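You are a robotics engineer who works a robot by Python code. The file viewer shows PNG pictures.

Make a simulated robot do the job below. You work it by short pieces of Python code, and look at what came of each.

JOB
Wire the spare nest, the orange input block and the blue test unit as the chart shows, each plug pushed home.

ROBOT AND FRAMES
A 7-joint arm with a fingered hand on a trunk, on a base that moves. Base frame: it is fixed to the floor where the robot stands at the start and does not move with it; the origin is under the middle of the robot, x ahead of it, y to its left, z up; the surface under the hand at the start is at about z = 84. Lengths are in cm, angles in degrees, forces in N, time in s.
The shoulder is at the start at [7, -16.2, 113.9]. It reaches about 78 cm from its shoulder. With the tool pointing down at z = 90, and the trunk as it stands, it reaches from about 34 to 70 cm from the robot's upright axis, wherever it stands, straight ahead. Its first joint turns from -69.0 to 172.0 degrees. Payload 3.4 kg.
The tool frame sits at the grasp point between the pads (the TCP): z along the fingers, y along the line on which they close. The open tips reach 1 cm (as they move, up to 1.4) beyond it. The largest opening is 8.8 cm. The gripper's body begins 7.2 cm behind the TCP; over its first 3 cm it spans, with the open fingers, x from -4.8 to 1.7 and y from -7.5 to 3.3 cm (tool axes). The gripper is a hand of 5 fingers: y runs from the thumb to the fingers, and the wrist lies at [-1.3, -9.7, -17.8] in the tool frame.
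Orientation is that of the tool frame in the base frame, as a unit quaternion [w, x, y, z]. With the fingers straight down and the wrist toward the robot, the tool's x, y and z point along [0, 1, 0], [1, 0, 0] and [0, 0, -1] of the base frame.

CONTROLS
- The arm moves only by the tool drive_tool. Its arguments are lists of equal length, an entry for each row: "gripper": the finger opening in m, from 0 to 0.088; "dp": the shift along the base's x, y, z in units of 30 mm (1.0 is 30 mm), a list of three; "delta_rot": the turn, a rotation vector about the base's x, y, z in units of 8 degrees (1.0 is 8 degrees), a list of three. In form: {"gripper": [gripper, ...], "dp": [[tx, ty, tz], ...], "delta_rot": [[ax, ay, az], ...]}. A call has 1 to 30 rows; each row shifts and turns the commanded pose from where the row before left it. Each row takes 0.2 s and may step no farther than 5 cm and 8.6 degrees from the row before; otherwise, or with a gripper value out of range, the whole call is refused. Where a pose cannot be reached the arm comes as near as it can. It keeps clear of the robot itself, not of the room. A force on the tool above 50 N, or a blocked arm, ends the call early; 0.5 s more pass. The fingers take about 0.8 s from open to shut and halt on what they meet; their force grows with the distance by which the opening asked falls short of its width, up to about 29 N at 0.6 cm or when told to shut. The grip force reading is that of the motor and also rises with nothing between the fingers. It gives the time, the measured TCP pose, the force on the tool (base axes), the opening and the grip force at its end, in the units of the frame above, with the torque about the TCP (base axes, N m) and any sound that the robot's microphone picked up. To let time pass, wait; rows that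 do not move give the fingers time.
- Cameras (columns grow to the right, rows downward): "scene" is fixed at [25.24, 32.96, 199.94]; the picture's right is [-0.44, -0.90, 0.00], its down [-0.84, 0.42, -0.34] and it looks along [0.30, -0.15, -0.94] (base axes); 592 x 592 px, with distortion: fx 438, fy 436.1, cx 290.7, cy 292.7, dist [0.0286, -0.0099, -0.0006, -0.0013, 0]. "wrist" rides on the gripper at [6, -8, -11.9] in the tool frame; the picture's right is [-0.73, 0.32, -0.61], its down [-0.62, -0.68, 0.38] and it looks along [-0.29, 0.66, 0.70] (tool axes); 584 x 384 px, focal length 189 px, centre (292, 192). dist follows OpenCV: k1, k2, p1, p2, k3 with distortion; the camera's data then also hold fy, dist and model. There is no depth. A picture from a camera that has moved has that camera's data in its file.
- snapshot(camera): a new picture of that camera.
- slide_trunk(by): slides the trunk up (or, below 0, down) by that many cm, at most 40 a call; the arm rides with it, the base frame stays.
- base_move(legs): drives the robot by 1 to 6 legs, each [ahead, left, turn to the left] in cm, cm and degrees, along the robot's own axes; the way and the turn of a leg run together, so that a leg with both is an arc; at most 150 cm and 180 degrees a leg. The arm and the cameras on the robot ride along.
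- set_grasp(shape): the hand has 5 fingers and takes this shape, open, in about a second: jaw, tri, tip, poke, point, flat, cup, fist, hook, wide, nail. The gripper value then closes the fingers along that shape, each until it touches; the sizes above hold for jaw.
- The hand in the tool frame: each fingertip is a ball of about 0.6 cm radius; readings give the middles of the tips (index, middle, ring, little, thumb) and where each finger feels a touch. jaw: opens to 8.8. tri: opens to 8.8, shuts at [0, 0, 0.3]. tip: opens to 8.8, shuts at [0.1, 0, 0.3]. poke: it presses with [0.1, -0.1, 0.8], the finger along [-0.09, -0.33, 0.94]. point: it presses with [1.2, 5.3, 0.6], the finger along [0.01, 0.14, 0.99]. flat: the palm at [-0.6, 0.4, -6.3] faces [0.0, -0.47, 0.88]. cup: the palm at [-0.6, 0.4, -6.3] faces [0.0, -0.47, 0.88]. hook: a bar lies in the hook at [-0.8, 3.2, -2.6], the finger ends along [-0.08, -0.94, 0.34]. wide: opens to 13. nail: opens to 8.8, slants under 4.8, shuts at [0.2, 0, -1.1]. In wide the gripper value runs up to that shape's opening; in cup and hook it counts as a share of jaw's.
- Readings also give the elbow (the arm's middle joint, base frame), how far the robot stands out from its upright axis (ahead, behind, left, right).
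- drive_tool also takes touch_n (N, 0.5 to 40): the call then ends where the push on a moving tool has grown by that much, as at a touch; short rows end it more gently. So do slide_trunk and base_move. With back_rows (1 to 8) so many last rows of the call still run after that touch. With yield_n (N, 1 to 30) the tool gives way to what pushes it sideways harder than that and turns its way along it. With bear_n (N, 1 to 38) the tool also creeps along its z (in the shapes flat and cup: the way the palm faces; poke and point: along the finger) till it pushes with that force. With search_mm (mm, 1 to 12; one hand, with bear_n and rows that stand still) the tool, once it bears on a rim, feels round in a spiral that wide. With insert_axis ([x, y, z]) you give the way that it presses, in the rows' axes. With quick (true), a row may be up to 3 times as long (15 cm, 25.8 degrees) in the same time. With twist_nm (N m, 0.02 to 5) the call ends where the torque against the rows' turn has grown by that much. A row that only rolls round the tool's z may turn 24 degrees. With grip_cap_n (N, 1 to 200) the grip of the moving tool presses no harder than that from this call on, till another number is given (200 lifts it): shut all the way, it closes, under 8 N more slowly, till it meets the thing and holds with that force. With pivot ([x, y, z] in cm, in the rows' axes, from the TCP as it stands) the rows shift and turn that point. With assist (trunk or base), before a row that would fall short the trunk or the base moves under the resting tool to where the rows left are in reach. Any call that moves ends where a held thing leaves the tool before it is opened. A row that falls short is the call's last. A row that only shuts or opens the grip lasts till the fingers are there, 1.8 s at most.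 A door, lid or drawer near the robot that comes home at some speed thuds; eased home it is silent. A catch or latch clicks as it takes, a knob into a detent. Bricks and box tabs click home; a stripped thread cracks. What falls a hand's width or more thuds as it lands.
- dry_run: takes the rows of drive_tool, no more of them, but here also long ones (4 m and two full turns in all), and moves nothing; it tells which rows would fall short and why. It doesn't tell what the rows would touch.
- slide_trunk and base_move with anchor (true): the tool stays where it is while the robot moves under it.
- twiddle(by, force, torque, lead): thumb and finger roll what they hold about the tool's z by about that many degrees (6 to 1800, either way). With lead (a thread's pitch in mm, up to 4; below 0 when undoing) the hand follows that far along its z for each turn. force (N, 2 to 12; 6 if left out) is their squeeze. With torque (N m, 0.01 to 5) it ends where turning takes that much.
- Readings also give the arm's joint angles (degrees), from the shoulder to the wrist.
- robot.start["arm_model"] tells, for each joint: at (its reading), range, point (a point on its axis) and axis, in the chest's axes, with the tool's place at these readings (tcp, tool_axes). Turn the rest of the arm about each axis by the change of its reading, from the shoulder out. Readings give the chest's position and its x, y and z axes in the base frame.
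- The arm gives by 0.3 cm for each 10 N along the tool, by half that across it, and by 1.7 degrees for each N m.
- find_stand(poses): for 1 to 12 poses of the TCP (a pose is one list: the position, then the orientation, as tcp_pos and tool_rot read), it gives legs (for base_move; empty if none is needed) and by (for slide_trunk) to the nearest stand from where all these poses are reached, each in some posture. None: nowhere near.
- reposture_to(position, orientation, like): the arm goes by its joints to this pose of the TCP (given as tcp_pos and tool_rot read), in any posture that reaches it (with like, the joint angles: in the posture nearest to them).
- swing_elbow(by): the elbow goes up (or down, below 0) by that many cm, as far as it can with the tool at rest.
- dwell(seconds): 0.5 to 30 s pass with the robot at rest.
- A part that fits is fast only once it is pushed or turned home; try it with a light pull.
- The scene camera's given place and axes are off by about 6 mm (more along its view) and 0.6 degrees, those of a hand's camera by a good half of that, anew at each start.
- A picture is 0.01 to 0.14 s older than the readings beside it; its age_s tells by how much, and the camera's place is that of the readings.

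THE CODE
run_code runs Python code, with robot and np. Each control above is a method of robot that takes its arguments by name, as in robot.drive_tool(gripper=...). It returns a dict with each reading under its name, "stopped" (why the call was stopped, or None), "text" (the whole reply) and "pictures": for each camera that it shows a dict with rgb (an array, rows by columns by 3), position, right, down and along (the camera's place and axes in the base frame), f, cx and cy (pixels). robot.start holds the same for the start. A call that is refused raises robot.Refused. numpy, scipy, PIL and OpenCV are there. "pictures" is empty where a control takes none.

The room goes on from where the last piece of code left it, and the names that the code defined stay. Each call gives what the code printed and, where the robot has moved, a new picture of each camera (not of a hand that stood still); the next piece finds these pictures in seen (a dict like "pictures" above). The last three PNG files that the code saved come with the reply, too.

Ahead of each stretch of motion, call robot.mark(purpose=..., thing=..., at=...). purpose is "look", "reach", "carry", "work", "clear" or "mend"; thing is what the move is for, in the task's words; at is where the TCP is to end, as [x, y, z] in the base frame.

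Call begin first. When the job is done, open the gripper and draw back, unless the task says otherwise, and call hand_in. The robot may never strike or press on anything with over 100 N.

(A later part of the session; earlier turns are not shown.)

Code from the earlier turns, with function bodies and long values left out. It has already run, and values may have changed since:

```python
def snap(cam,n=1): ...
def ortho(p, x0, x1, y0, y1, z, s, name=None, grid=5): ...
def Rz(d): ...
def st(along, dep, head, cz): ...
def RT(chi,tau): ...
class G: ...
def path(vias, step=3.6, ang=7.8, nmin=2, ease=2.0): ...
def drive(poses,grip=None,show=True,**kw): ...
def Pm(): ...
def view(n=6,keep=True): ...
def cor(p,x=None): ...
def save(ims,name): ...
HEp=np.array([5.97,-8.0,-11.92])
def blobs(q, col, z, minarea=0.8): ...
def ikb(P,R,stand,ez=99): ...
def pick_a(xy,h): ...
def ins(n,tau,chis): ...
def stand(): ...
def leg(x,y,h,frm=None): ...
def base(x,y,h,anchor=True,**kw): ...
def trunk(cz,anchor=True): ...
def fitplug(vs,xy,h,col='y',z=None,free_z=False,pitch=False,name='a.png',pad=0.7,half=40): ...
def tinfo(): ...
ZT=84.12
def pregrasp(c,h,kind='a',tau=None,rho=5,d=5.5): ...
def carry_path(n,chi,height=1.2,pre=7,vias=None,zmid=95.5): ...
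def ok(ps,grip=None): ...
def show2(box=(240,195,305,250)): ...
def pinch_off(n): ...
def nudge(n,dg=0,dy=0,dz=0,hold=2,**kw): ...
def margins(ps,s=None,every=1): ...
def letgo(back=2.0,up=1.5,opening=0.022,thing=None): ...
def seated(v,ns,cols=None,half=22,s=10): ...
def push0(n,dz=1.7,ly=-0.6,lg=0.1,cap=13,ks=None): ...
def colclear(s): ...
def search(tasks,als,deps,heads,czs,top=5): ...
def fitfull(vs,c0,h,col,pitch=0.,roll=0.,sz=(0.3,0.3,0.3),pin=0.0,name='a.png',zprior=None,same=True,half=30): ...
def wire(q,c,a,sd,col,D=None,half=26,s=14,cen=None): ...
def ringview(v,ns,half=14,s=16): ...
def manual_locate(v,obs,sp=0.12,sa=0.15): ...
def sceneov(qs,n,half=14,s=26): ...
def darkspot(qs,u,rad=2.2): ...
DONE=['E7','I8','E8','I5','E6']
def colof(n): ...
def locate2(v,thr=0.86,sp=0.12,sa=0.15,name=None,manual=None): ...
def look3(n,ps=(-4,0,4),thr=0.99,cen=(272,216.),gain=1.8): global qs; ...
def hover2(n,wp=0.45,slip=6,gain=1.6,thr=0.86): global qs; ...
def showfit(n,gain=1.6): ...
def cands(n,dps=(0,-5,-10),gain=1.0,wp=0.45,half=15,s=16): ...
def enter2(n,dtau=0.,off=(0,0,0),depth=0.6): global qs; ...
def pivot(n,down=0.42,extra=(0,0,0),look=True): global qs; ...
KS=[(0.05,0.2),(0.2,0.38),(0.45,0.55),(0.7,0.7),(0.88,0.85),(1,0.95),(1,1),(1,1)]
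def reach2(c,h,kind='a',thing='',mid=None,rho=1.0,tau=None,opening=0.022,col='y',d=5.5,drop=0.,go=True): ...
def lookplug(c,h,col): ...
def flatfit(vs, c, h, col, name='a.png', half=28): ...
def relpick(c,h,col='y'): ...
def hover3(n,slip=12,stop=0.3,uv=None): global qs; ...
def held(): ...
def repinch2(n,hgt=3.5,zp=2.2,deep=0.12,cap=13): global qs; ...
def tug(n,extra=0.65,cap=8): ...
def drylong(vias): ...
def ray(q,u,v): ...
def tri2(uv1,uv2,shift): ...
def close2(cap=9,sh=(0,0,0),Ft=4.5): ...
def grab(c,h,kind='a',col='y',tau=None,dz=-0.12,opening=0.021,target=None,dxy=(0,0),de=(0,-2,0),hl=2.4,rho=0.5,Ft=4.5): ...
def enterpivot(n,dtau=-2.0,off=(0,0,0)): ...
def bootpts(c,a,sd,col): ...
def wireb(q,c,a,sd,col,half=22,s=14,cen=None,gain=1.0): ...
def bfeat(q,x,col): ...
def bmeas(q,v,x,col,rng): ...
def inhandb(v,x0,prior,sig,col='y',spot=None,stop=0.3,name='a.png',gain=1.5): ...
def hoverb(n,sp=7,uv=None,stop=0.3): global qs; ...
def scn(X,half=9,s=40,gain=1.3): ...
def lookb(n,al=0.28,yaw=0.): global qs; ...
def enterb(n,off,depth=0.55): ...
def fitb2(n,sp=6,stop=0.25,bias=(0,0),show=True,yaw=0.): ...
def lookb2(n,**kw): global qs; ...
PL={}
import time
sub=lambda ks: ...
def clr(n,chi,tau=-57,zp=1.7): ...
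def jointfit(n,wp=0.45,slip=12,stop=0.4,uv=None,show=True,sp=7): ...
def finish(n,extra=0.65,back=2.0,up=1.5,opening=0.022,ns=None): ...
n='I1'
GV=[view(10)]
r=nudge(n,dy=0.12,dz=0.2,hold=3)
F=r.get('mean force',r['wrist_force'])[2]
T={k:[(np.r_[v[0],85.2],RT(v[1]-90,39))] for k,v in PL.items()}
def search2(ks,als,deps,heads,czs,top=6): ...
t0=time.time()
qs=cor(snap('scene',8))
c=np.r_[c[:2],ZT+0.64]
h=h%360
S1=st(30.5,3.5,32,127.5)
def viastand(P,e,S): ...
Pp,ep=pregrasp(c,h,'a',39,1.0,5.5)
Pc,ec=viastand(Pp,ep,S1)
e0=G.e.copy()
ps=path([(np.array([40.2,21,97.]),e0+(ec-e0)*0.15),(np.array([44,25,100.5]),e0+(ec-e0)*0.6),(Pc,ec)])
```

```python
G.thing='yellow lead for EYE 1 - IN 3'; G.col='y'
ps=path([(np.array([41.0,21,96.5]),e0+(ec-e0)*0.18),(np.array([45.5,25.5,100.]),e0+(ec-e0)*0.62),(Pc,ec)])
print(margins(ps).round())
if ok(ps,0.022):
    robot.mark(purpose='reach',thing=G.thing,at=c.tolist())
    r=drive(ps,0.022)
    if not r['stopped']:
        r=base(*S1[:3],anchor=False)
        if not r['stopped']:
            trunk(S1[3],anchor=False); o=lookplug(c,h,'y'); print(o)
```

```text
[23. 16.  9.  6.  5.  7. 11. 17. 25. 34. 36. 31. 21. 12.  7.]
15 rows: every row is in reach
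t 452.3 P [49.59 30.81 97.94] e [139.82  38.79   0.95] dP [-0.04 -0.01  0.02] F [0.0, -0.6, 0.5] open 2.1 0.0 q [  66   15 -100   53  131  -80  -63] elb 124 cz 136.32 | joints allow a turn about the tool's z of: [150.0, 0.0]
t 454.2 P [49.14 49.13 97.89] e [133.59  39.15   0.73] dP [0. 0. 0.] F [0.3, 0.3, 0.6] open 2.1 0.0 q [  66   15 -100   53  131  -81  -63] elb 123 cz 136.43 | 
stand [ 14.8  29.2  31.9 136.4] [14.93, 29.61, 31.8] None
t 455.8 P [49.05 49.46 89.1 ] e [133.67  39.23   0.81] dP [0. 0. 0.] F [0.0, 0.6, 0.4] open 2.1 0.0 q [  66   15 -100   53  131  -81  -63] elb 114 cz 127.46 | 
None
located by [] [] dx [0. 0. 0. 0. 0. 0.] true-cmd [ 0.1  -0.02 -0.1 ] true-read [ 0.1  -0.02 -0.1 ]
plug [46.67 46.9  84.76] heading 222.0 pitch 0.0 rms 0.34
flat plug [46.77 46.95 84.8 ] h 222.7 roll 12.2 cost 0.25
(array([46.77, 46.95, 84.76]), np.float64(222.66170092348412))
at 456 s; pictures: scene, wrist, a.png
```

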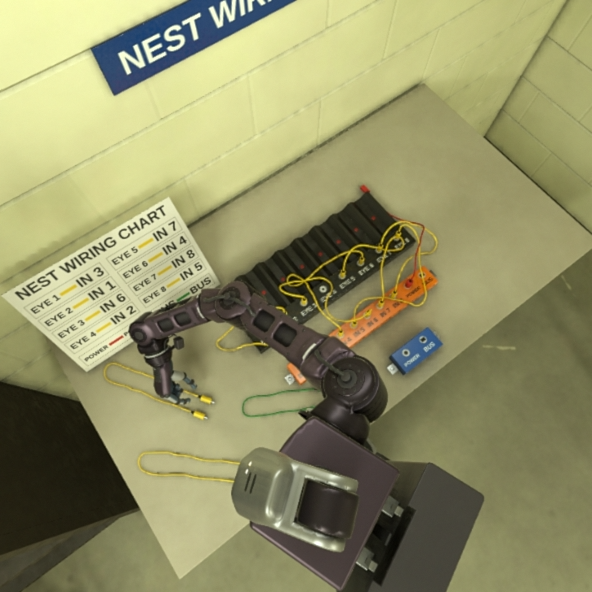

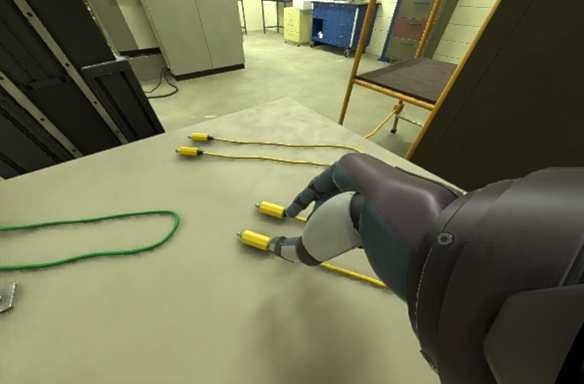

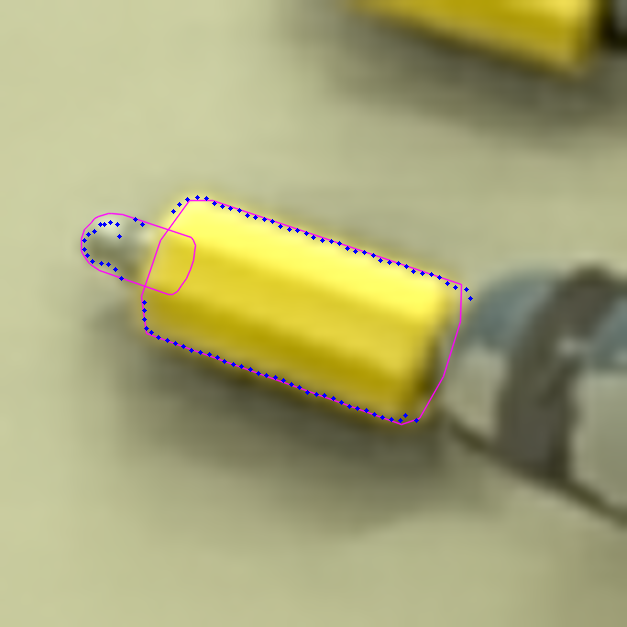

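```python
QS1=cor(snap('scene',10)); ortho(QS1,25,90,-35,25,87.3,18,'c.png')
c,h=o
print(grab(c,h,target='E1',dxy=(0.3,-0.5),dz=-0.15,tau=39))
for chi in(92,100,108,115,125): clr('E1',chi,-56)
```

```text
target [47.07 47.27 84.81]
t 457.9 P [47.09 47.32 85.01] e [133.04  38.82   0.4 ] dP [0.12 0.03 0.1 ] F [0.7, 1.0, 6.6] open 2.03 0.0 q [  62   17 -103   56  131  -74  -65] elb 113 cz 127.34 | touch: [[-0.4, 1.77, 0.92], -, -, -, [-0.41, -1.95, 1.0]] / joints allow a turn about the tool's z of: [160.0, -10.0]
 idx [0.01 1.72 0.26] touch [-0.4   1.77  0.92] rel [-0.41  0.05  0.66] down 0.77; thumb [ 0.12 -1.79  0.35] touch [-0.41 -1.95  1.  ] rel [-0.53 -0.16  0.65] down 0.84; []
located by [] [] dx [0. 0. 0. 0. 0. 0.] true-cmd [-0.05 -0.01  0.  ] true-read [-0.17 -0.04 -0.1 ]
flat plug [46.65 46.87 84.77] h 223.0 roll 2.2 cost 0.19
mid [46.77 47.09 84.71] plug rel: along 0.23 y -0.08 z 0.05
t 458.9 P [47.06 47.3  85.01] e [133.04  38.82   0.4 ] dP [0.09 0.01 0.02] F [0.8, 1.1, 3.9] open 1.04 3.4 q [  62   18 -103   57  131  -74  -65] elb 112 cz 127.33 | touch: [[-0.15, 0.99, 0.79], -, -, -, [-0.29, -1.22, 0.76]] / joints allow a turn about the tool's z of: [160.0, -10.0]
 idx [0.17 1.11 0.38] touch [-0.15  0.99  0.79] rel [-0.32 -0.12  0.41] down 0.52; thumb [ 0.1  -1.24  0.27] touch [-0.29 -1.22  0.76] rel [-0.39  0.02  0.49] down 0.63; []
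in hand [ 0.22 -0.    0.07 38.78 -0.99 -0.6 ] sd [0.95 0.75] cost 0.16 n 62 tip [ 2.09 -0.07  1.99]
t 460.3 P [47.37 46.82 87.31] e [132.92  36.98   0.38] dP [ 0.1   0.03 -0.08] F [0.6, -0.3, -1.5] open 0.96 4.7 q [  66   22 -105   65  132  -71  -62] elb 115 cz 127.37 | touch: [[0.0, 0.54, 0.46], -, -, -, [-0.03, -0.81, 0.33]] / joints allow a turn about the tool's z of: [160.0, -10.0]
 idx [0.12 0.99 0.31] touch [0.   0.54 0.46] rel [-0.12 -0.45  0.15] down 0.19; thumb [ 0.05 -1.22  0.21] touch [-0.03 -0.81  0.33] rel [-0.08  0.41  0.12] down 0.15; []
in hand [ 0.24 -0.01  0.11 39.12 -2.39  5.52] sd [1.78 1.26] cost 0.19 n 61 tip [ 2.02 -0.19  1.98]
True
E1 92 margin 16 cam [42.8 17.5 91.1] 4.3 I1 knuckle 5.9 E2 [ -38.    5.   20.  128.   53.  -38. -109.]
E1 100 margin 18 cam [44.1 15.8 91.1] 6.0 I1 knuckle 5.1 E2 [ -36.    7.   24.  126.   65.  -45. -121.]
E1 108 margin 21 cam [45.6 14.2 91.1] 6.0 I4 knuckle 4.3 E2 [ -34.    9.   27.  123.   74.  -53. -129.]
E1 115 margin 24 cam [47.1 13.1 91.1] 5.0 I4 knuckle 3.6 E2 [  31.   83. -100.  120.  -89.  -32.   73.]
E1 125 margin 28 cam [49.5 11.7 91.1] 5.0 I4 knuckle 2.6 E2 [  40.   84. -106.  116. -114.  -27.   95.]
at 460 s; pictures: scene, wrist, c.png, a.png
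```

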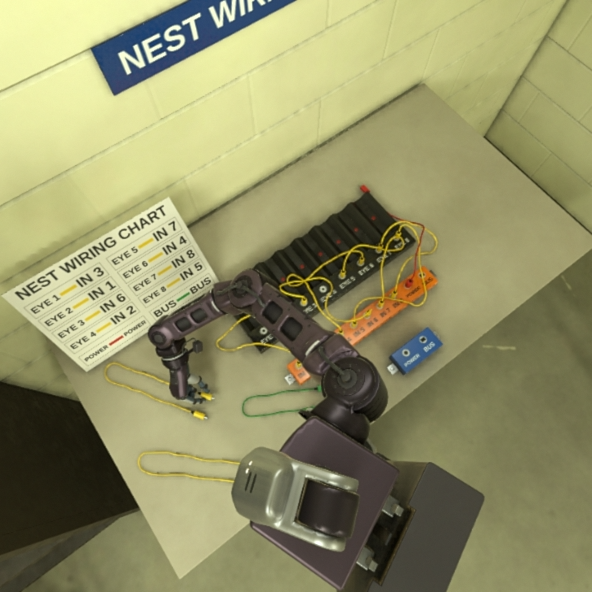

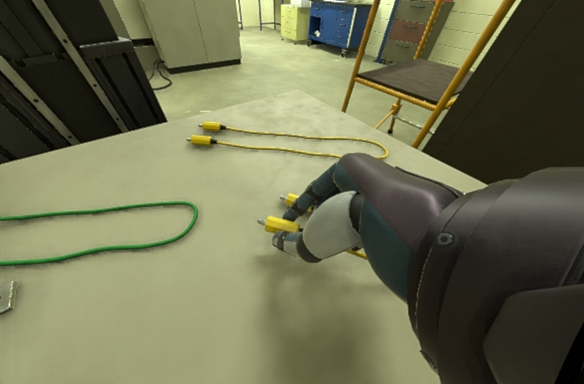

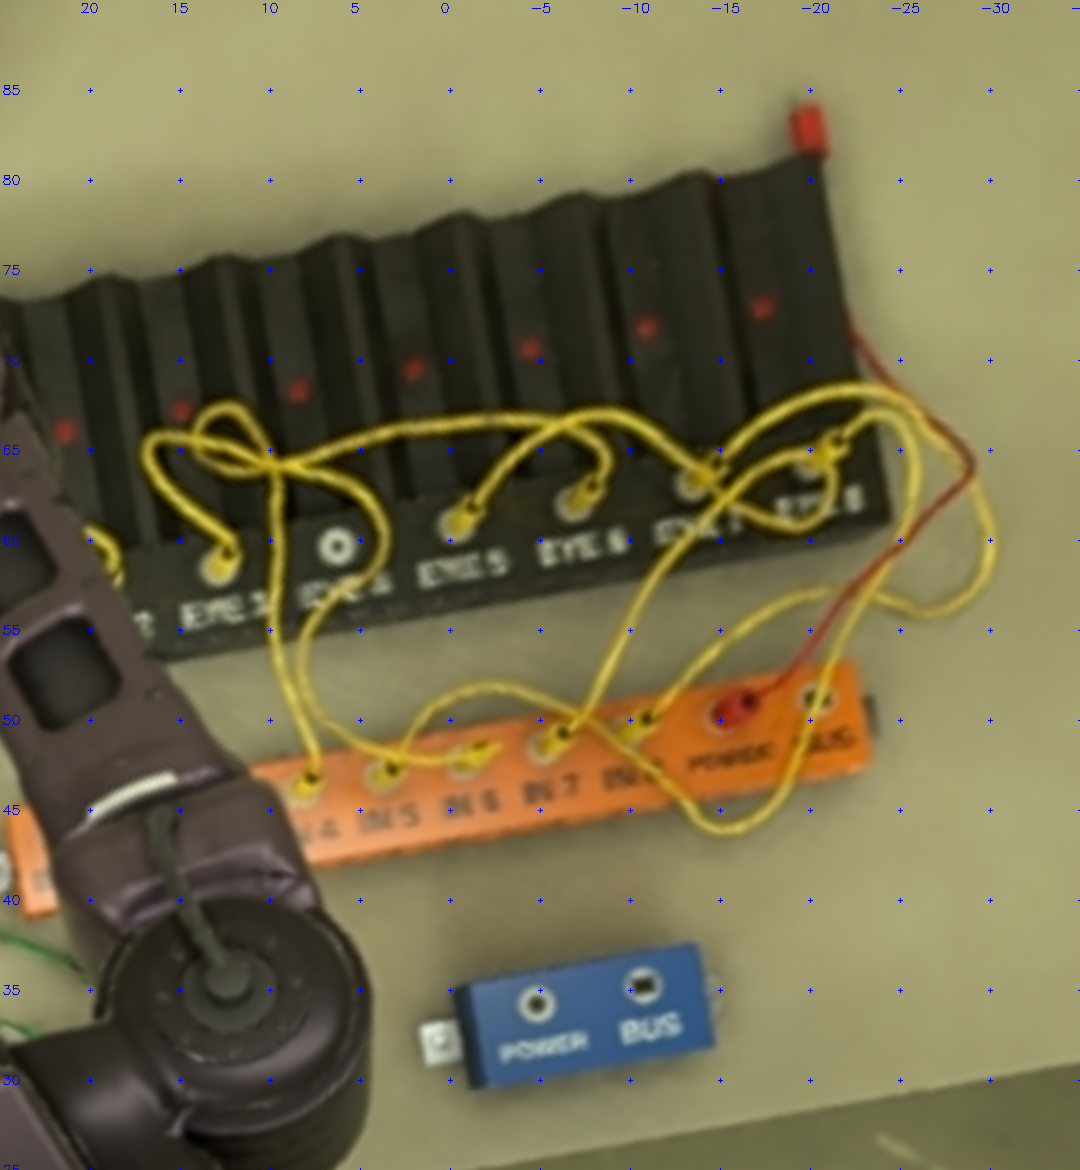

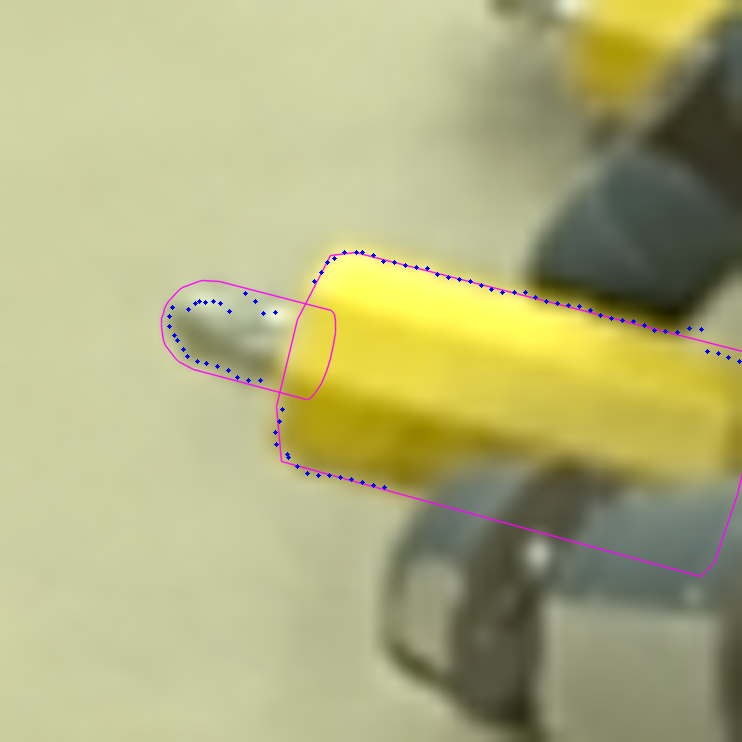

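```python
n='E1'
trunk(136.5,anchor=False); print(held())
for chi in(100,108,115): clr('E1',chi,-56)
ps=carry_path(n,110,height=1.1,pre=7,vias=lambda P0,e0,Ph,ei:[(np.array([51,36,98.5]),e0+(ei-e0)*0.45),(np.array([54.3,28,97.]),e0+(ei-e0)*0.85)])
print(margins(ps).round(), np.array([(P+R@HEp)[2] for P,R in ps]).round(1))
if held() and ok(ps,0):
    drive(ps,0.0); print(held())
    if held(): hover3(n,slip=6)
```

```text
t 462.1 P [47.4  46.74 96.22] e [132.81  37.1    0.38] dP [0. 0. 0.] F [0.5, -0.2, 0.0] open 0.96 4.4 q [  66   22 -106   66  132  -71  -62] elb 124 cz 136.37 | touch: [[-0.03, 0.62, 0.36], -, -, -, [-0.05, -0.8, 0.32]]
None
True
E1 100 margin 39 cam [44.1 15.8 91.1] 6.0 I1 knuckle 5.1 E2 [  1.  65. -73. 105. -79. -40.  63.]
E1 108 margin 41 cam [45.6 14.2 91.1] 6.0 I4 knuckle 4.3 E2 [  8.  67. -80. 103. -90. -37.  73.]
E1 115 margin 44 cam [47.1 13.1 91.1] 5.0 I4 knuckle 3.6 E2 [  16.   69.  -90.  100. -101.  -36.   83.]
[19. 25. 32. 36. 36. 30. 25. 21. 19. 18. 19. 21. 28. 36. 39.] [109.7 110.3 110.8 111.  110.8 110.3 109.4 108.3 106.9 105.3 103.4 101.4  97.7  93.9  92.3]
15 rows: every row is in reach
t 466.7 P [55.47 25.96 91.56] e [109.82 -58.03  -2.74] dP [-0.11  0.01  0.25] F [0.1, 0.2, -0.3] open 0.89 4.8 q [-37  30   4 105 -70  24  21] elb 114 cz 136.61 | touch: [[0.03, 0.63, 0.36], -, -, -, [0.02, -0.79, 0.29]] / joints allow a turn about the tool's z of: [50.0, -10.0]
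True
located by ['E1'] ['E2'] dx [ 0.06  0.    0.1  -0.    0.03 -0.02] true-cmd [-0.1   0.03  0.13] true-read [ 0.01  0.02 -0.12]
in hand [ 0.26 -0.06  0.17 31.8  -1.97 -2.06] sd [2.07 1.31] cost 0.42 n 63 tip [ 2.17 -0.23  1.8 ]
in hand [ 0.28 -0.06  0.17 27.89 -4.52 -2.05] sd [2.31 1.43] cost 0.41 n 63 tip [ 2.27 -0.34  1.65]
in hand [ 0.27 -0.06  0.16 27.72 -4.96 -3.12] sd [2.02 1.28] cost 0.42 n 63 tip [ 2.27 -0.36  1.64]
in hand [ 0.26 -0.06  0.17 31.87 -1.94 -2.06] sd [2.07 1.31] cost 0.42 n 63 tip [ 2.16 -0.23  1.8 ]
in hand [ 0.28 -0.06  0.17 27.55 -4.72 -1.95] sd [2.22 1.37] cost 0.40 n 63 tip [ 2.28 -0.35  1.64]
joint [ 0.26 -0.05  0.14 35.67 -0.46  3.78] spot [263.19 325.81] res [0.14 0.13] sd 2.024756921634485
top seen-model px [0.14 0.13]
tip-socket [0.06 0.16 1.25] lean [2.56 3.42] camera z 92.3
at 467 s; pictures: scene, wrist, a.png
```

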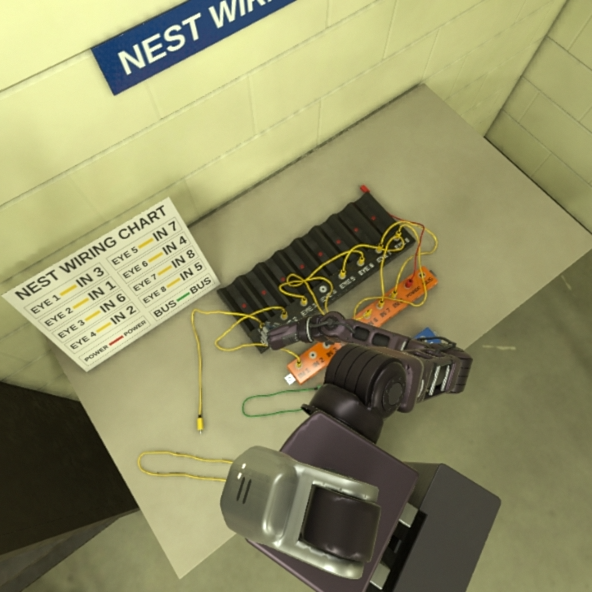

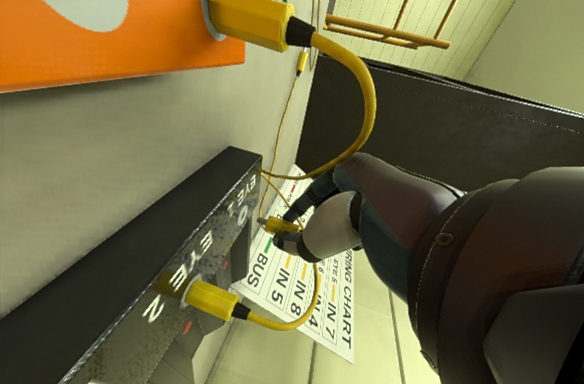

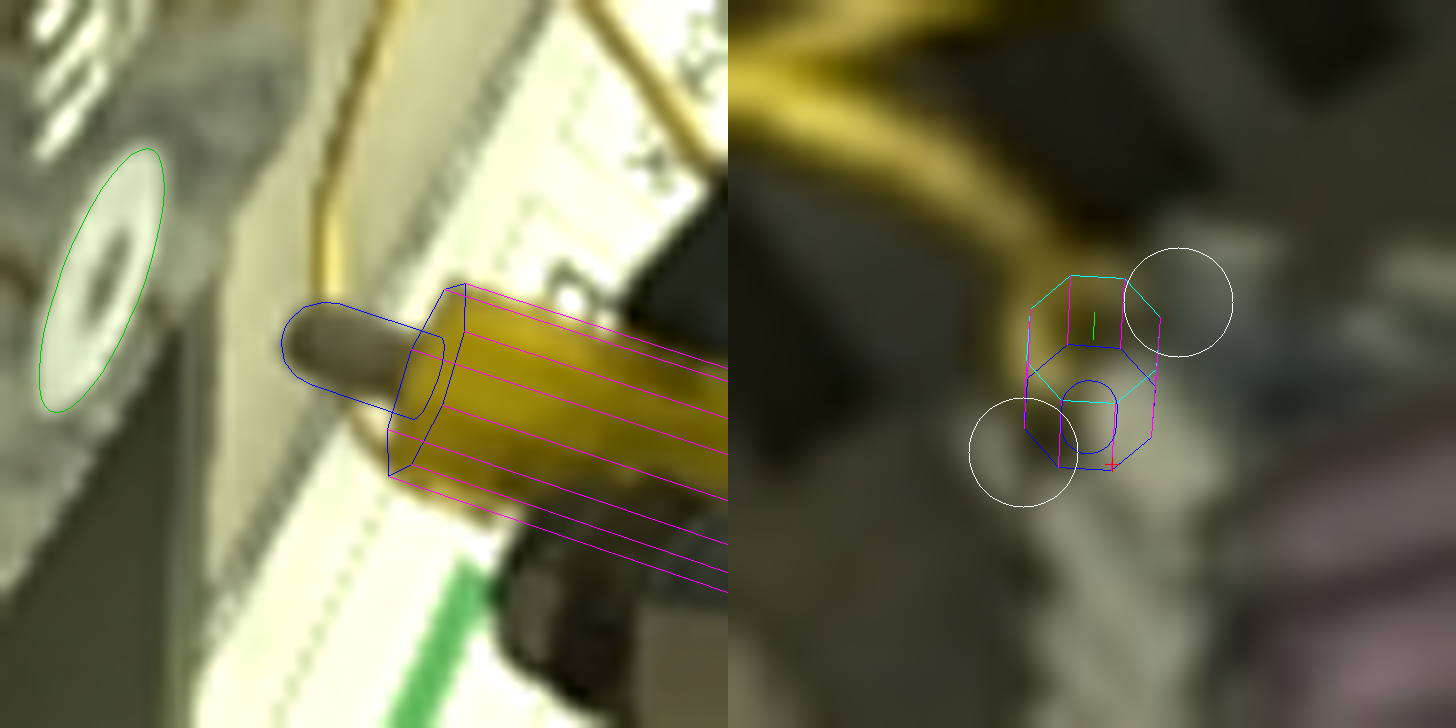

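```python
G.thing='yellow lead plug into EYE 1'
print(enterpivot(n,dtau=1.0,off=(0.04,0.05,0)))
```

```text
t 469.4 P [55.61 25.91 90.02] e [109.78 -57.18  -2.62] dP [0. 0. 0.] F [0.6, 1.3, 2.2] open 0.98 4.7 q [-35  29   4 102 -69  26  19] elb 113 cz 136.62 | touch: [[-0.05, 0.61, 0.39], -, -, -, [-0.01, -0.64, 0.28]] / joints allow a turn about the tool's z of: [50.0, -80.0] / stopped in row 11: the force on the tool changed by as much as was asked; the commanded pose now lies on the row's line, as far along as the tool got
STOPPED: stopped in row 11: the force on the tool changed by as much as was asked; the commanded pose now lies on the row's line, as far along as the tool got
 idx [0.11 0.85 0.32] touch [-0.05  0.61  0.39] rel [-0.16 -0.24  0.07] down -0.09; thumb [-0.04 -1.18  0.21] touch [-0.01 -0.64  0.28] rel [0.03 0.54 0.07] down 0.04; []
tip at [ 0.17  0.08 -0.3 ]
pinch-socket: g -0.09 y -0.08 z 2.31 force g 1.0 y 1.0 z 2.2
located by [] ['E2', 'I1'] dx [ 0.01 -0.09 -0.11  0.02 -0.01 -0.  ] true-cmd [-0.23 -0.1   0.02] true-read [-0.23 -0.1   0.02]
joint [ 0.19 -0.    0.12 32.36 -2.33 12.98] spot [263.44 326.69] res [-0.36 -0.43] sd 2.3432941617274907
top seen-model px [-0.37 -0.44]
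tip-socket [-0.22 -0.16 -0.1 ] lean [-0.64  0.31] camera z 91.1
NOT IN THE MOUTH
False
at 469 s; pictures: scene, wrist, a.png
```

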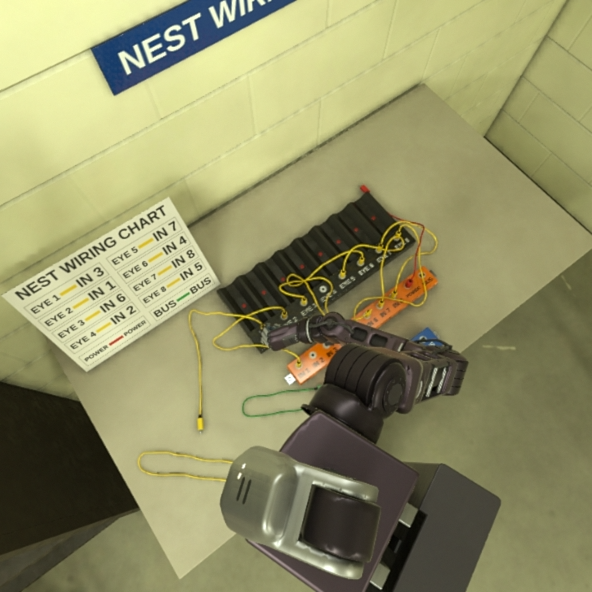

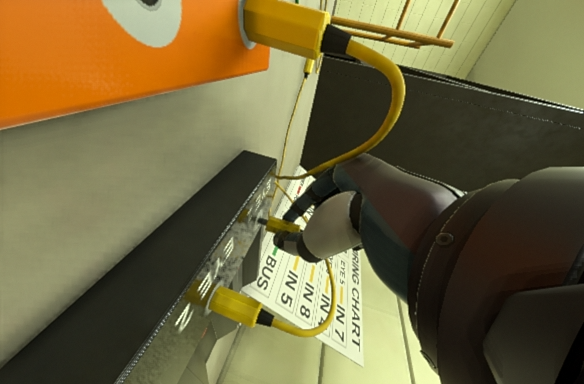

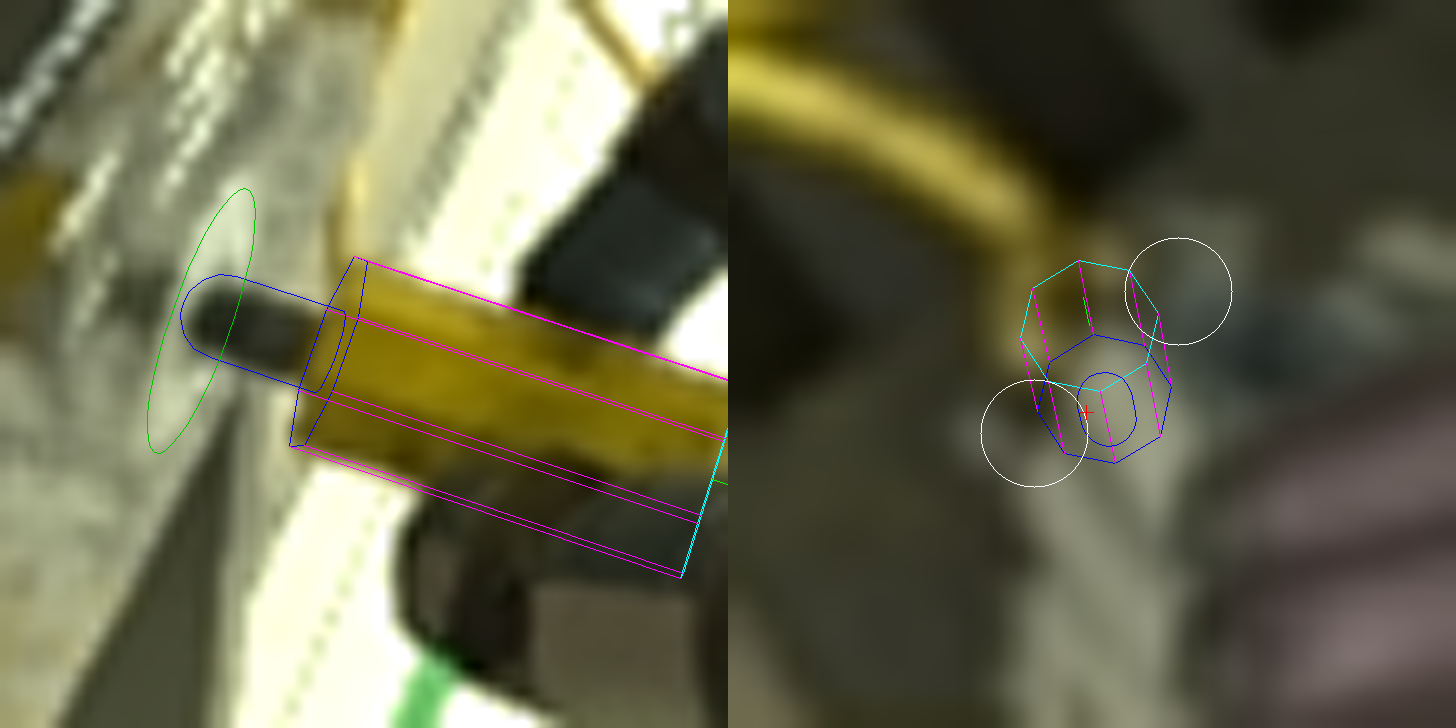

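```python
def relook(n,sp=4,**kw):
    global qs
    G.w=G.w2=view(6,keep=False); locate2(G.w); qs=cor(snap('scene',6)); G.bias=G.Pt-Pm(); pinch_off(n)
    keep=G.x0.copy(); G.x0=G.x.copy(); d=jointfit(n,wp=0.0,slip=0,sp=sp,**kw); G.x0=keep; return d
P1=G.P.copy(); sh=np.array([0.2,0.17,0])
r=drive([(P1+sh*k-[0,0,z],G.R) for k,z in((0.4,0.0),(0.8,0.08),(1,0.2),(1,0.32),(1,0.36),(1,0.36))],0.0); tinfo(); relook(n)
```

```text
t 470.8 P [55.72 26.01 89.87] e [109.83 -57.2   -2.72] dP [-0.09 -0.07  0.21] F [-0.1, 0.1, 4.1] open 0.83 10.1 q [-34  29   3 101 -69  26  19] elb 112 cz 136.62 | touch: [[0.07, 0.6, 0.41], -, -, -, [0.07, -0.76, 0.33]] / joints allow a turn about the tool's z of: [50.0, -80.0]
 idx [0.11 0.85 0.32] touch [0.07 0.6  0.41] rel [-0.04 -0.25  0.09] down 0.03; thumb [-0.03 -1.06  0.17] touch [ 0.07 -0.76  0.33] rel [0.1  0.3  0.16] down 0.16; []
located by [] ['E2'] dx [-0.03  0.07 -0.06 -0.03 -0.01 -0.  ] true-cmd [-0.21 -0.03  0.08] true-read [-0.12  0.04 -0.13]
pinch-socket: g -0.08 y 0.11 z 2.16 force g -0.1 y 0.1 z 4.1
joint [ 0.17 -0.04  0.06 40.53  2.26 10.95] spot [264.94 326.31] res [ 1.21 -1.23] sd 2.484483521076043
top seen-model px [ 1.23 -1.25]
tip-socket [ 0.2   0.39 -0.33] lean [5.55 7.43] camera z 90.8
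at 471 s; pictures: scene, wrist, a.png
```

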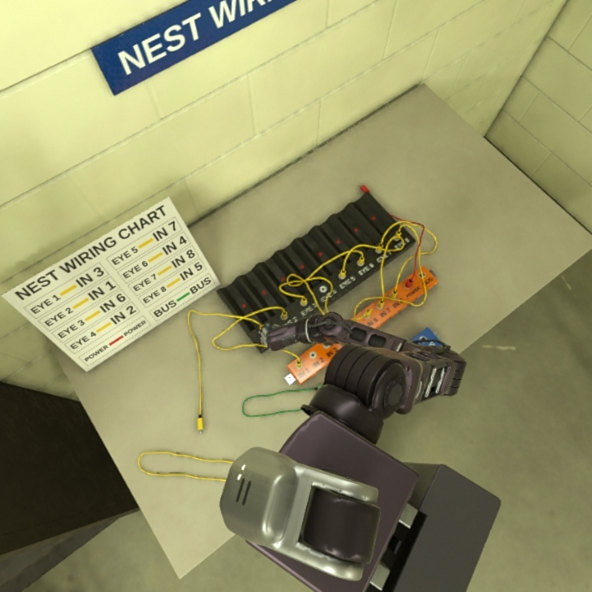

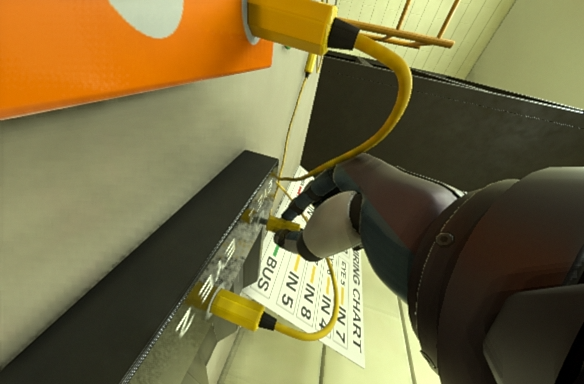

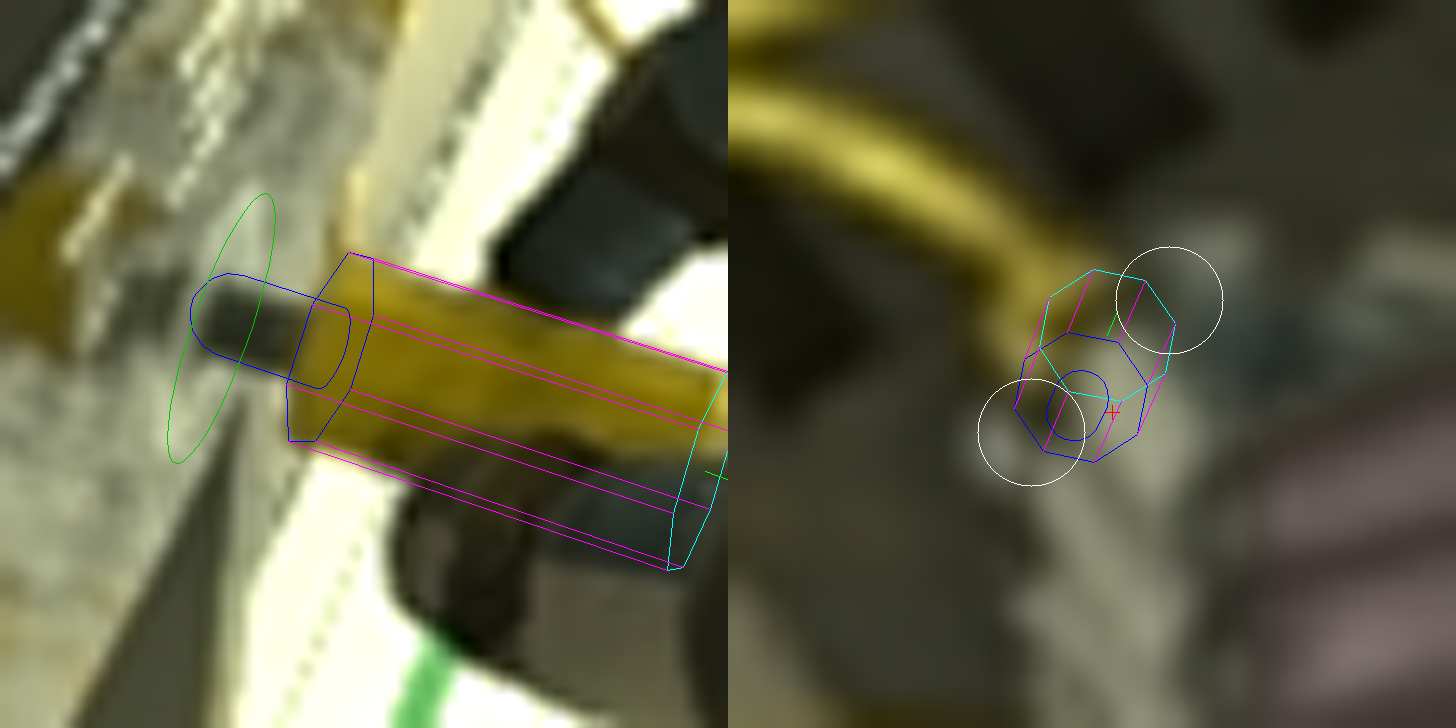

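```python
r=push0(n,dz=1.25,ly=-0.47,lg=-0.03,cap=13,ks=KS); print(G.snap); show2()
if G.snap: print(finish(n,extra=0.65))
```

```text
t 472.8 P [55.73 25.84 88.86] e [109.93 -57.47  -3.04] dP [-0.21  0.21  0.45] F [-3.6, 3.2, 14.2] open 0.78 13.0 q [-33  27   4  98 -67  29  15] elb 112 cz 136.56 | touch: [[0.04, 0.71, 0.41], -, -, -, [-0.26, -0.61, 0.26]] / joints allow a turn about the tool's z of: [50.0, -20.0] / heard: snap
 idx [0.04 0.95 0.36] touch [0.04 0.71 0.41] rel [ 0.   -0.24  0.05] down 0.04; thumb [-0.01 -0.87  0.08] touch [-0.26 -0.61  0.26] rel [-0.25  0.26  0.18] down -0.13; []
pinch-socket: g -0.14 y 0.09 z 1.19 force g -2.3 y 4.2 z 14.2
True
t 474.1 P [55.69 26.01 89.5 ] e [109.88 -57.07  -2.59] dP [-0.12  0.02 -0.01] F [0.1, 0.4, -4.5] open 0.69 7.8 q [-34  29   3 100 -68  26  18] elb 113 cz 136.53 | mean force: [-1.74, 0.43, -5.36] / touch: [[0.11, 0.64, 0.4], -, -, -, [0.26, -0.6, 0.28]] / joints allow a turn about the tool's z of: [50.0, -20.0]
pinch-socket: g -0.09 y 0.10 z 1.64 force g -1.5 y 1.0 z -5.4
t 477.0 P [54.09 25.4  92.09] e [109.88 -57.07  -2.59] dP [-0.16  0.03 -0.  ] F [0.1, -0.4, 0.3] open 2.09 0.1 q [-40  32   4 108 -69  22  22] elb 115 cz 136.53 | joints allow a turn about the tool's z of: [50.0, -10.0]
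located by [] ['E2', 'I1', 'E1'] dx [-0.02  0.   -0.13 -0.01 -0.02 -0.01] true-cmd [-0.36 -0.12 -0.05] true-read [-0.21 -0.14 -0.04]
True
at 477 s; pictures: scene, wrist, b.png
```

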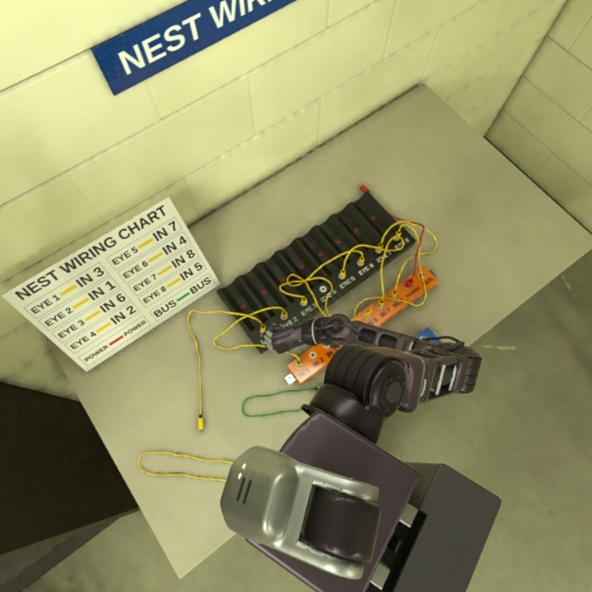

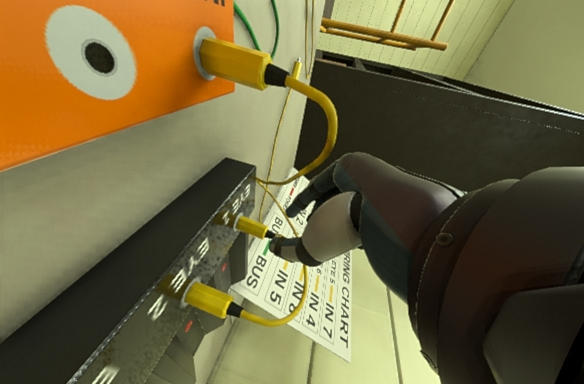

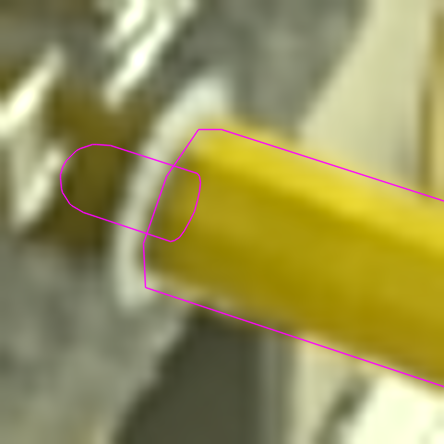

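```python
qs=cor(snap('scene',8)); ortho(qs,15,75,0,70,84.8,14,'a.png')
bs=[b for b in blobs(qs,'y',84.8) if b[0][1]>40 and b[0][0]<60]; print(bs)
c,h=fitplug([qs],bs[0][0],bs[0][1],'y',name=None); c=np.r_[c[:2],ZT+0.64]; h%=360
o=reach2(c,h,'a','yellow lead plug for IN 3',mid=lambda P0,e0,Pp,ep:[(np.array([51.5,27,97.5]),e0+(ep-e0)*0.15),(np.array([47.5,41,98.]),e0+(ep-e0)*0.65)],go=False)
print(ikb(c,RT(h-90,41),stand()))
for chi in(85,92,100,108): clr('I3',chi,-56)
```

```text
[(array([41.81, 50.43]), np.float64(163.46892011403116), np.float64(3.4299999999999997))]
plug [41.66 50.4  84.76] heading 161.7 pitch 0.0 rms 0.31
[45.54 49.22 89.1 ] [71.67 41.    1.  ] [32. 14.  9. 10. 15. 24. 38. 56.]
16 rows: every row is in reach
(np.float64(53.43341969287259), array([ 31.35,  30.43, -83.05,  77.16, 109.15, -19.82, -25.09]), array([ 48.56,  16.09, 112.8 ]))
I3 85 margin 23 cam [31.   5.9 90.9] 15.0 I4 knuckle 5.6 I4 [-43.  61. -46. 105. -95. -57.  71.]
I3 92 margin 24 cam [32.   4.3 90.9] 14.5 I4 knuckle 5.0 I4 [ -42.   64.  -49.  103. -101.  -55.   76.]
I3 100 margin 27 cam [33.3  2.5 90.9] 13.5 I5 knuckle 4.4 I4 [ -39.   67.  -52.  100. -109.  -54.   81.]
I3 108 margin 28 cam [34.8  1.  90.9] 12.2 I5 knuckle 3.7 I4 [ -35.   70.  -56.   97. -116.  -53.   87.]
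at 477 s; pictures: scene, wrist, a.png
```

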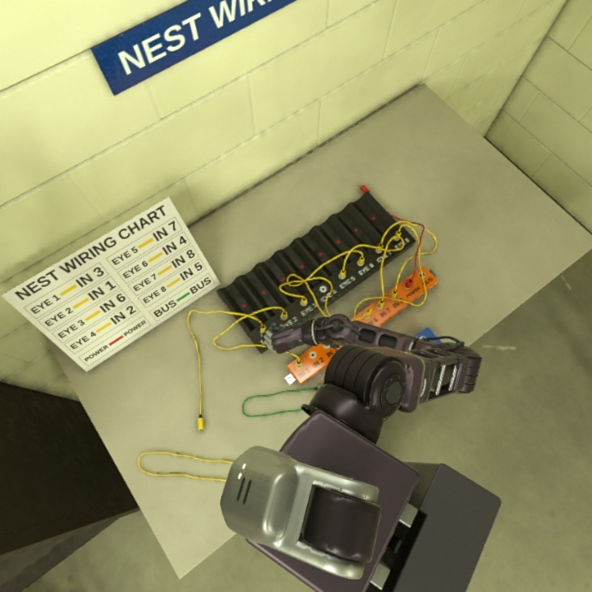

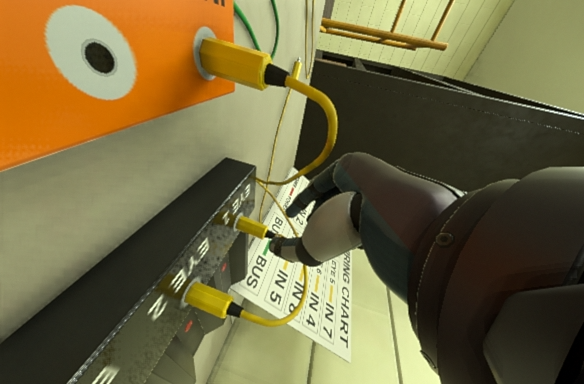

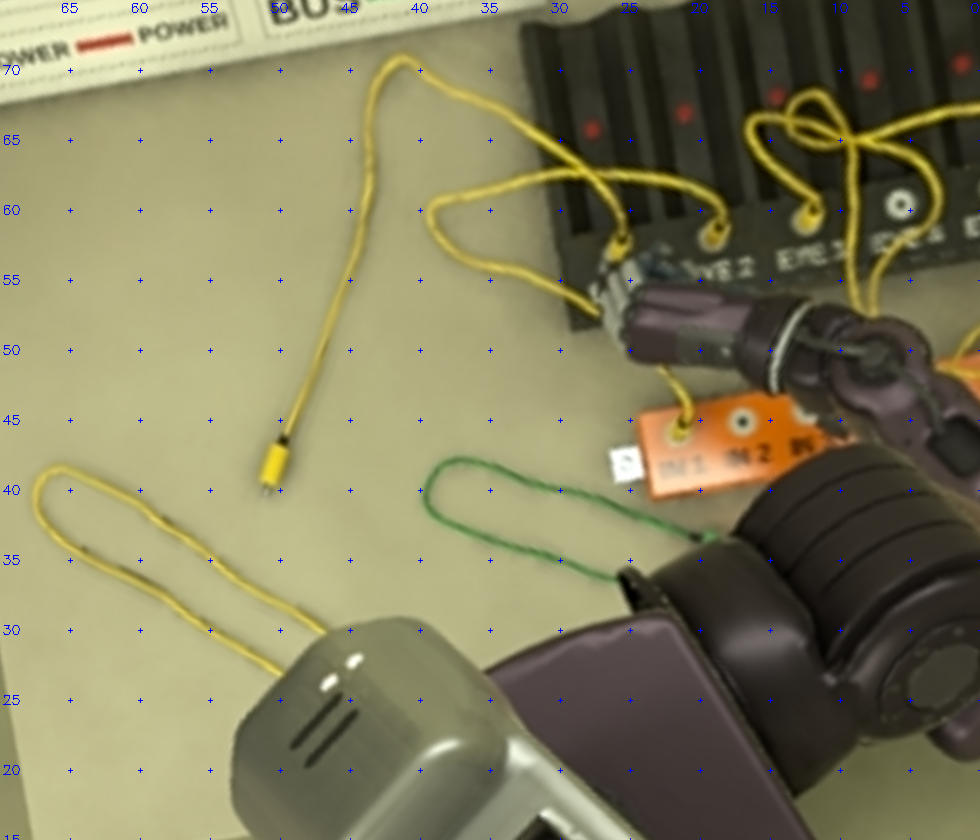

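```python
o=reach2(c,h,'a','yellow lead plug for IN 3',mid=lambda P0,e0,Pp,ep:[(np.array([52.5,26.5,97.5]),e0+(ep-e0)*0.15),(np.array([48,41,98.]),e0+(ep-e0)*0.65)]); print(o)
```

```text
[45.54 49.22 89.1 ] [71.67 41.    1.  ] [32. 16. 11. 11. 16. 25. 39. 56.]
16 rows: every row is in reach
t 481.5 P [45.47 49.22 89.16] e [71.53 41.02  0.9 ] dP [-0.07 -0.    0.06] F [0.8, 0.4, 0.2] open 2.09 0.1 q [ 22  32 -57  84  88 -39 -13] elb 112 cz 136.59 | joints allow a turn about the tool's z of: [160.0, -60.0]
located by [] [] dx [0. 0. 0. 0. 0. 0.] true-cmd [-0.06 -0.03 -0.01] true-read [ 0.01 -0.02 -0.07]
plug [41.64 50.59 84.76] heading 161.2 pitch -0.0 rms 0.30
flat plug [41.72 50.5  84.81] h 161.1 roll 16.5 cost 0.34
(array([41.72, 50.5 , 84.76]), np.float64(161.07874687305326))
at 482 s; pictures: scene, wrist, a.png
```

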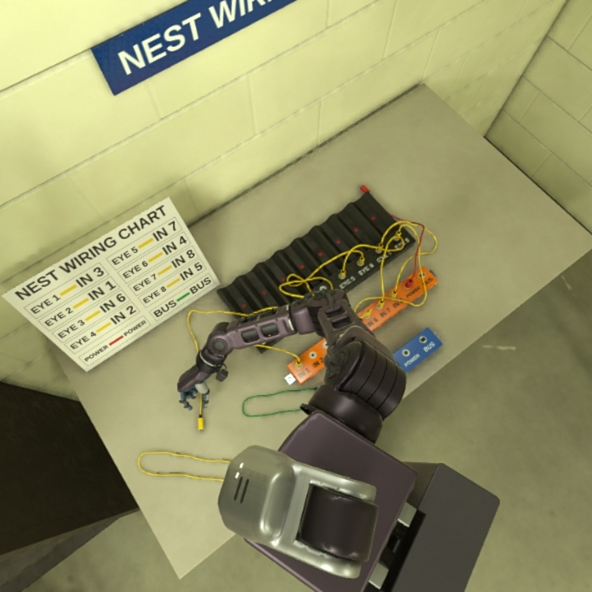

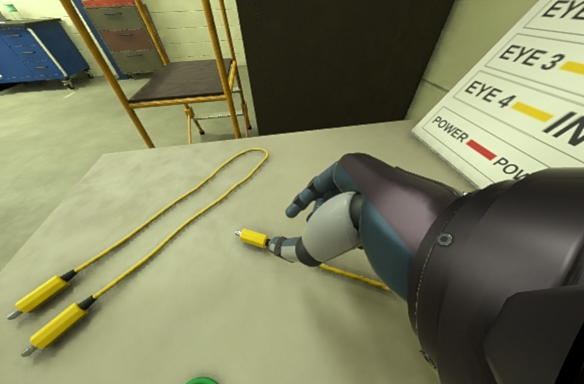

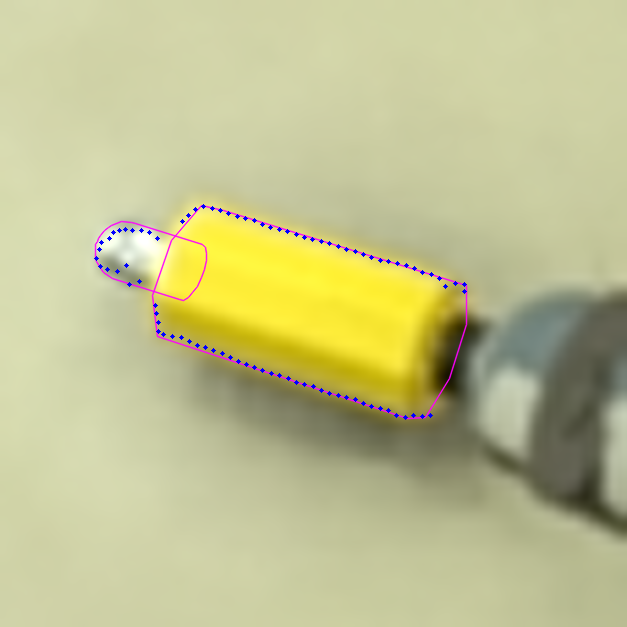

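```python
c,h=o
g_=grab(c,h,target='I3',dxy=(0.3,-0.5),dz=-0.15); print(g_)
n='I3'
if g_:
    ps=carry_path(n,105,height=1.1,pre=6,vias=lambda P0,e0,Ph,ei:[(np.array([44,42,94.]),e0+(ei-e0)*0.2),(np.array([46,26,99.5]),e0+(ei-e0)*0.55),(np.array([45,15.5,97.5]),e0+(ei-e0)*0.85)])
    print(margins(ps).round(), np.array([(P+R@HEp)[2] for P,R in ps]).round(1)); ok(ps,0)
```

```text
target [42.15 50.39 84.8 ]
t 483.6 P [42.05 50.45 84.98] e [71.03 41.27  0.26] dP [-0.16  0.03  0.17] F [1.6, -0.3, 3.6] open 2.06 0.0 q [ 18  26 -58  77  88 -35 -19] elb 110 cz 136.6 | touch: [[-0.38, 1.77, 0.92], -, -, -, [-0.34, -2.05, 0.97]] / joints allow a turn about the tool's z of: [0.0, -50.0]
 idx [0.11 1.54 0.39] touch [-0.38  1.77  0.92] rel [-0.49  0.23  0.53] down 0.72; thumb [ 0.09 -1.75  0.34] touch [-0.34 -2.05  0.97] rel [-0.43 -0.3   0.63] down 0.76; []
located by [] [] dx [0. 0. 0. 0. 0. 0.] true-cmd [-0.08 -0.05  0.1 ] true-read [ 0.08 -0.09 -0.07]
flat plug [41.66 50.42 84.8 ] h 162.2 roll 9.9 cost 0.21
mid [41.8  50.36 84.7 ] plug rel: along 0.15 y 0.01 z 0.06
t 484.4 P [42.31 50.39 85.02] e [71.03 41.27  0.26] dP [ 0.1  -0.03  0.21] F [1.0, 0.2, 4.3] open 0.19 6.8 q [ 18  26 -58  77  88 -35 -19] elb 110 cz 136.59 | mean force: [0.34, 0.04, 4.61] / touch: [[-0.08, 0.89, 0.69], -, -, -, [-0.14, -1.06, 0.61]] / joints allow a turn about the tool's z of: [0.0, -50.0]
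 idx [0.06 1.08 0.5 ] touch [-0.08  0.89  0.69] rel [-0.14 -0.19  0.19] down 0.23; thumb [ 0.05 -1.14  0.38] touch [-0.14 -1.06  0.61] rel [-0.19  0.08  0.23] down 0.30; []
in hand [ 0.21  0.02 -0.01 41.35 -1.39 11.11] sd [0.97 0.78] cost 0.17 n 60 tip [ 1.99 -0.03  2.13]
t 485.8 P [42.43 49.76 87.21] e [71.52 39.09  0.58] dP [-0.08 -0.16 -0.  ] F [0.3, 0.0, 0.0] open 0.95 4.1 q [ 20  31 -61  86  80 -34  -8] elb 111 cz 136.61 | touch: [[0.0, 0.63, 0.38], -, -, -, [0.03, -0.68, 0.33]] / joints allow a turn about the tool's z of: [0.0, -70.0]
 idx [0.11 1.05 0.38] touch [0.   0.63 0.38] rel [-0.11 -0.42  0.  ] down 0.07; thumb [ 0.09 -1.07  0.21] touch [ 0.03 -0.68  0.33] rel [-0.06  0.39  0.12] down 0.13; []
in hand [ 0.18  0.01  0.12 41.91 -2.7  15.47] sd [1.78 1.24] cost 0.17 n 56 tip [ 1.9  -0.08  2.08]
True
[54. 46. 36. 27. 20. 14.  8.  5.  3.  3.  6. 11.  8. 25. 25. 25.] [101.2 103.3 105.6 107.3 108.6 109.5 110.2 110.3 109.7 108.4 106.7 104.7 102.3  98.3  94.5  92.9]
16 rows: every row is in reach
at 486 s; pictures: scene, wrist, a.png
```

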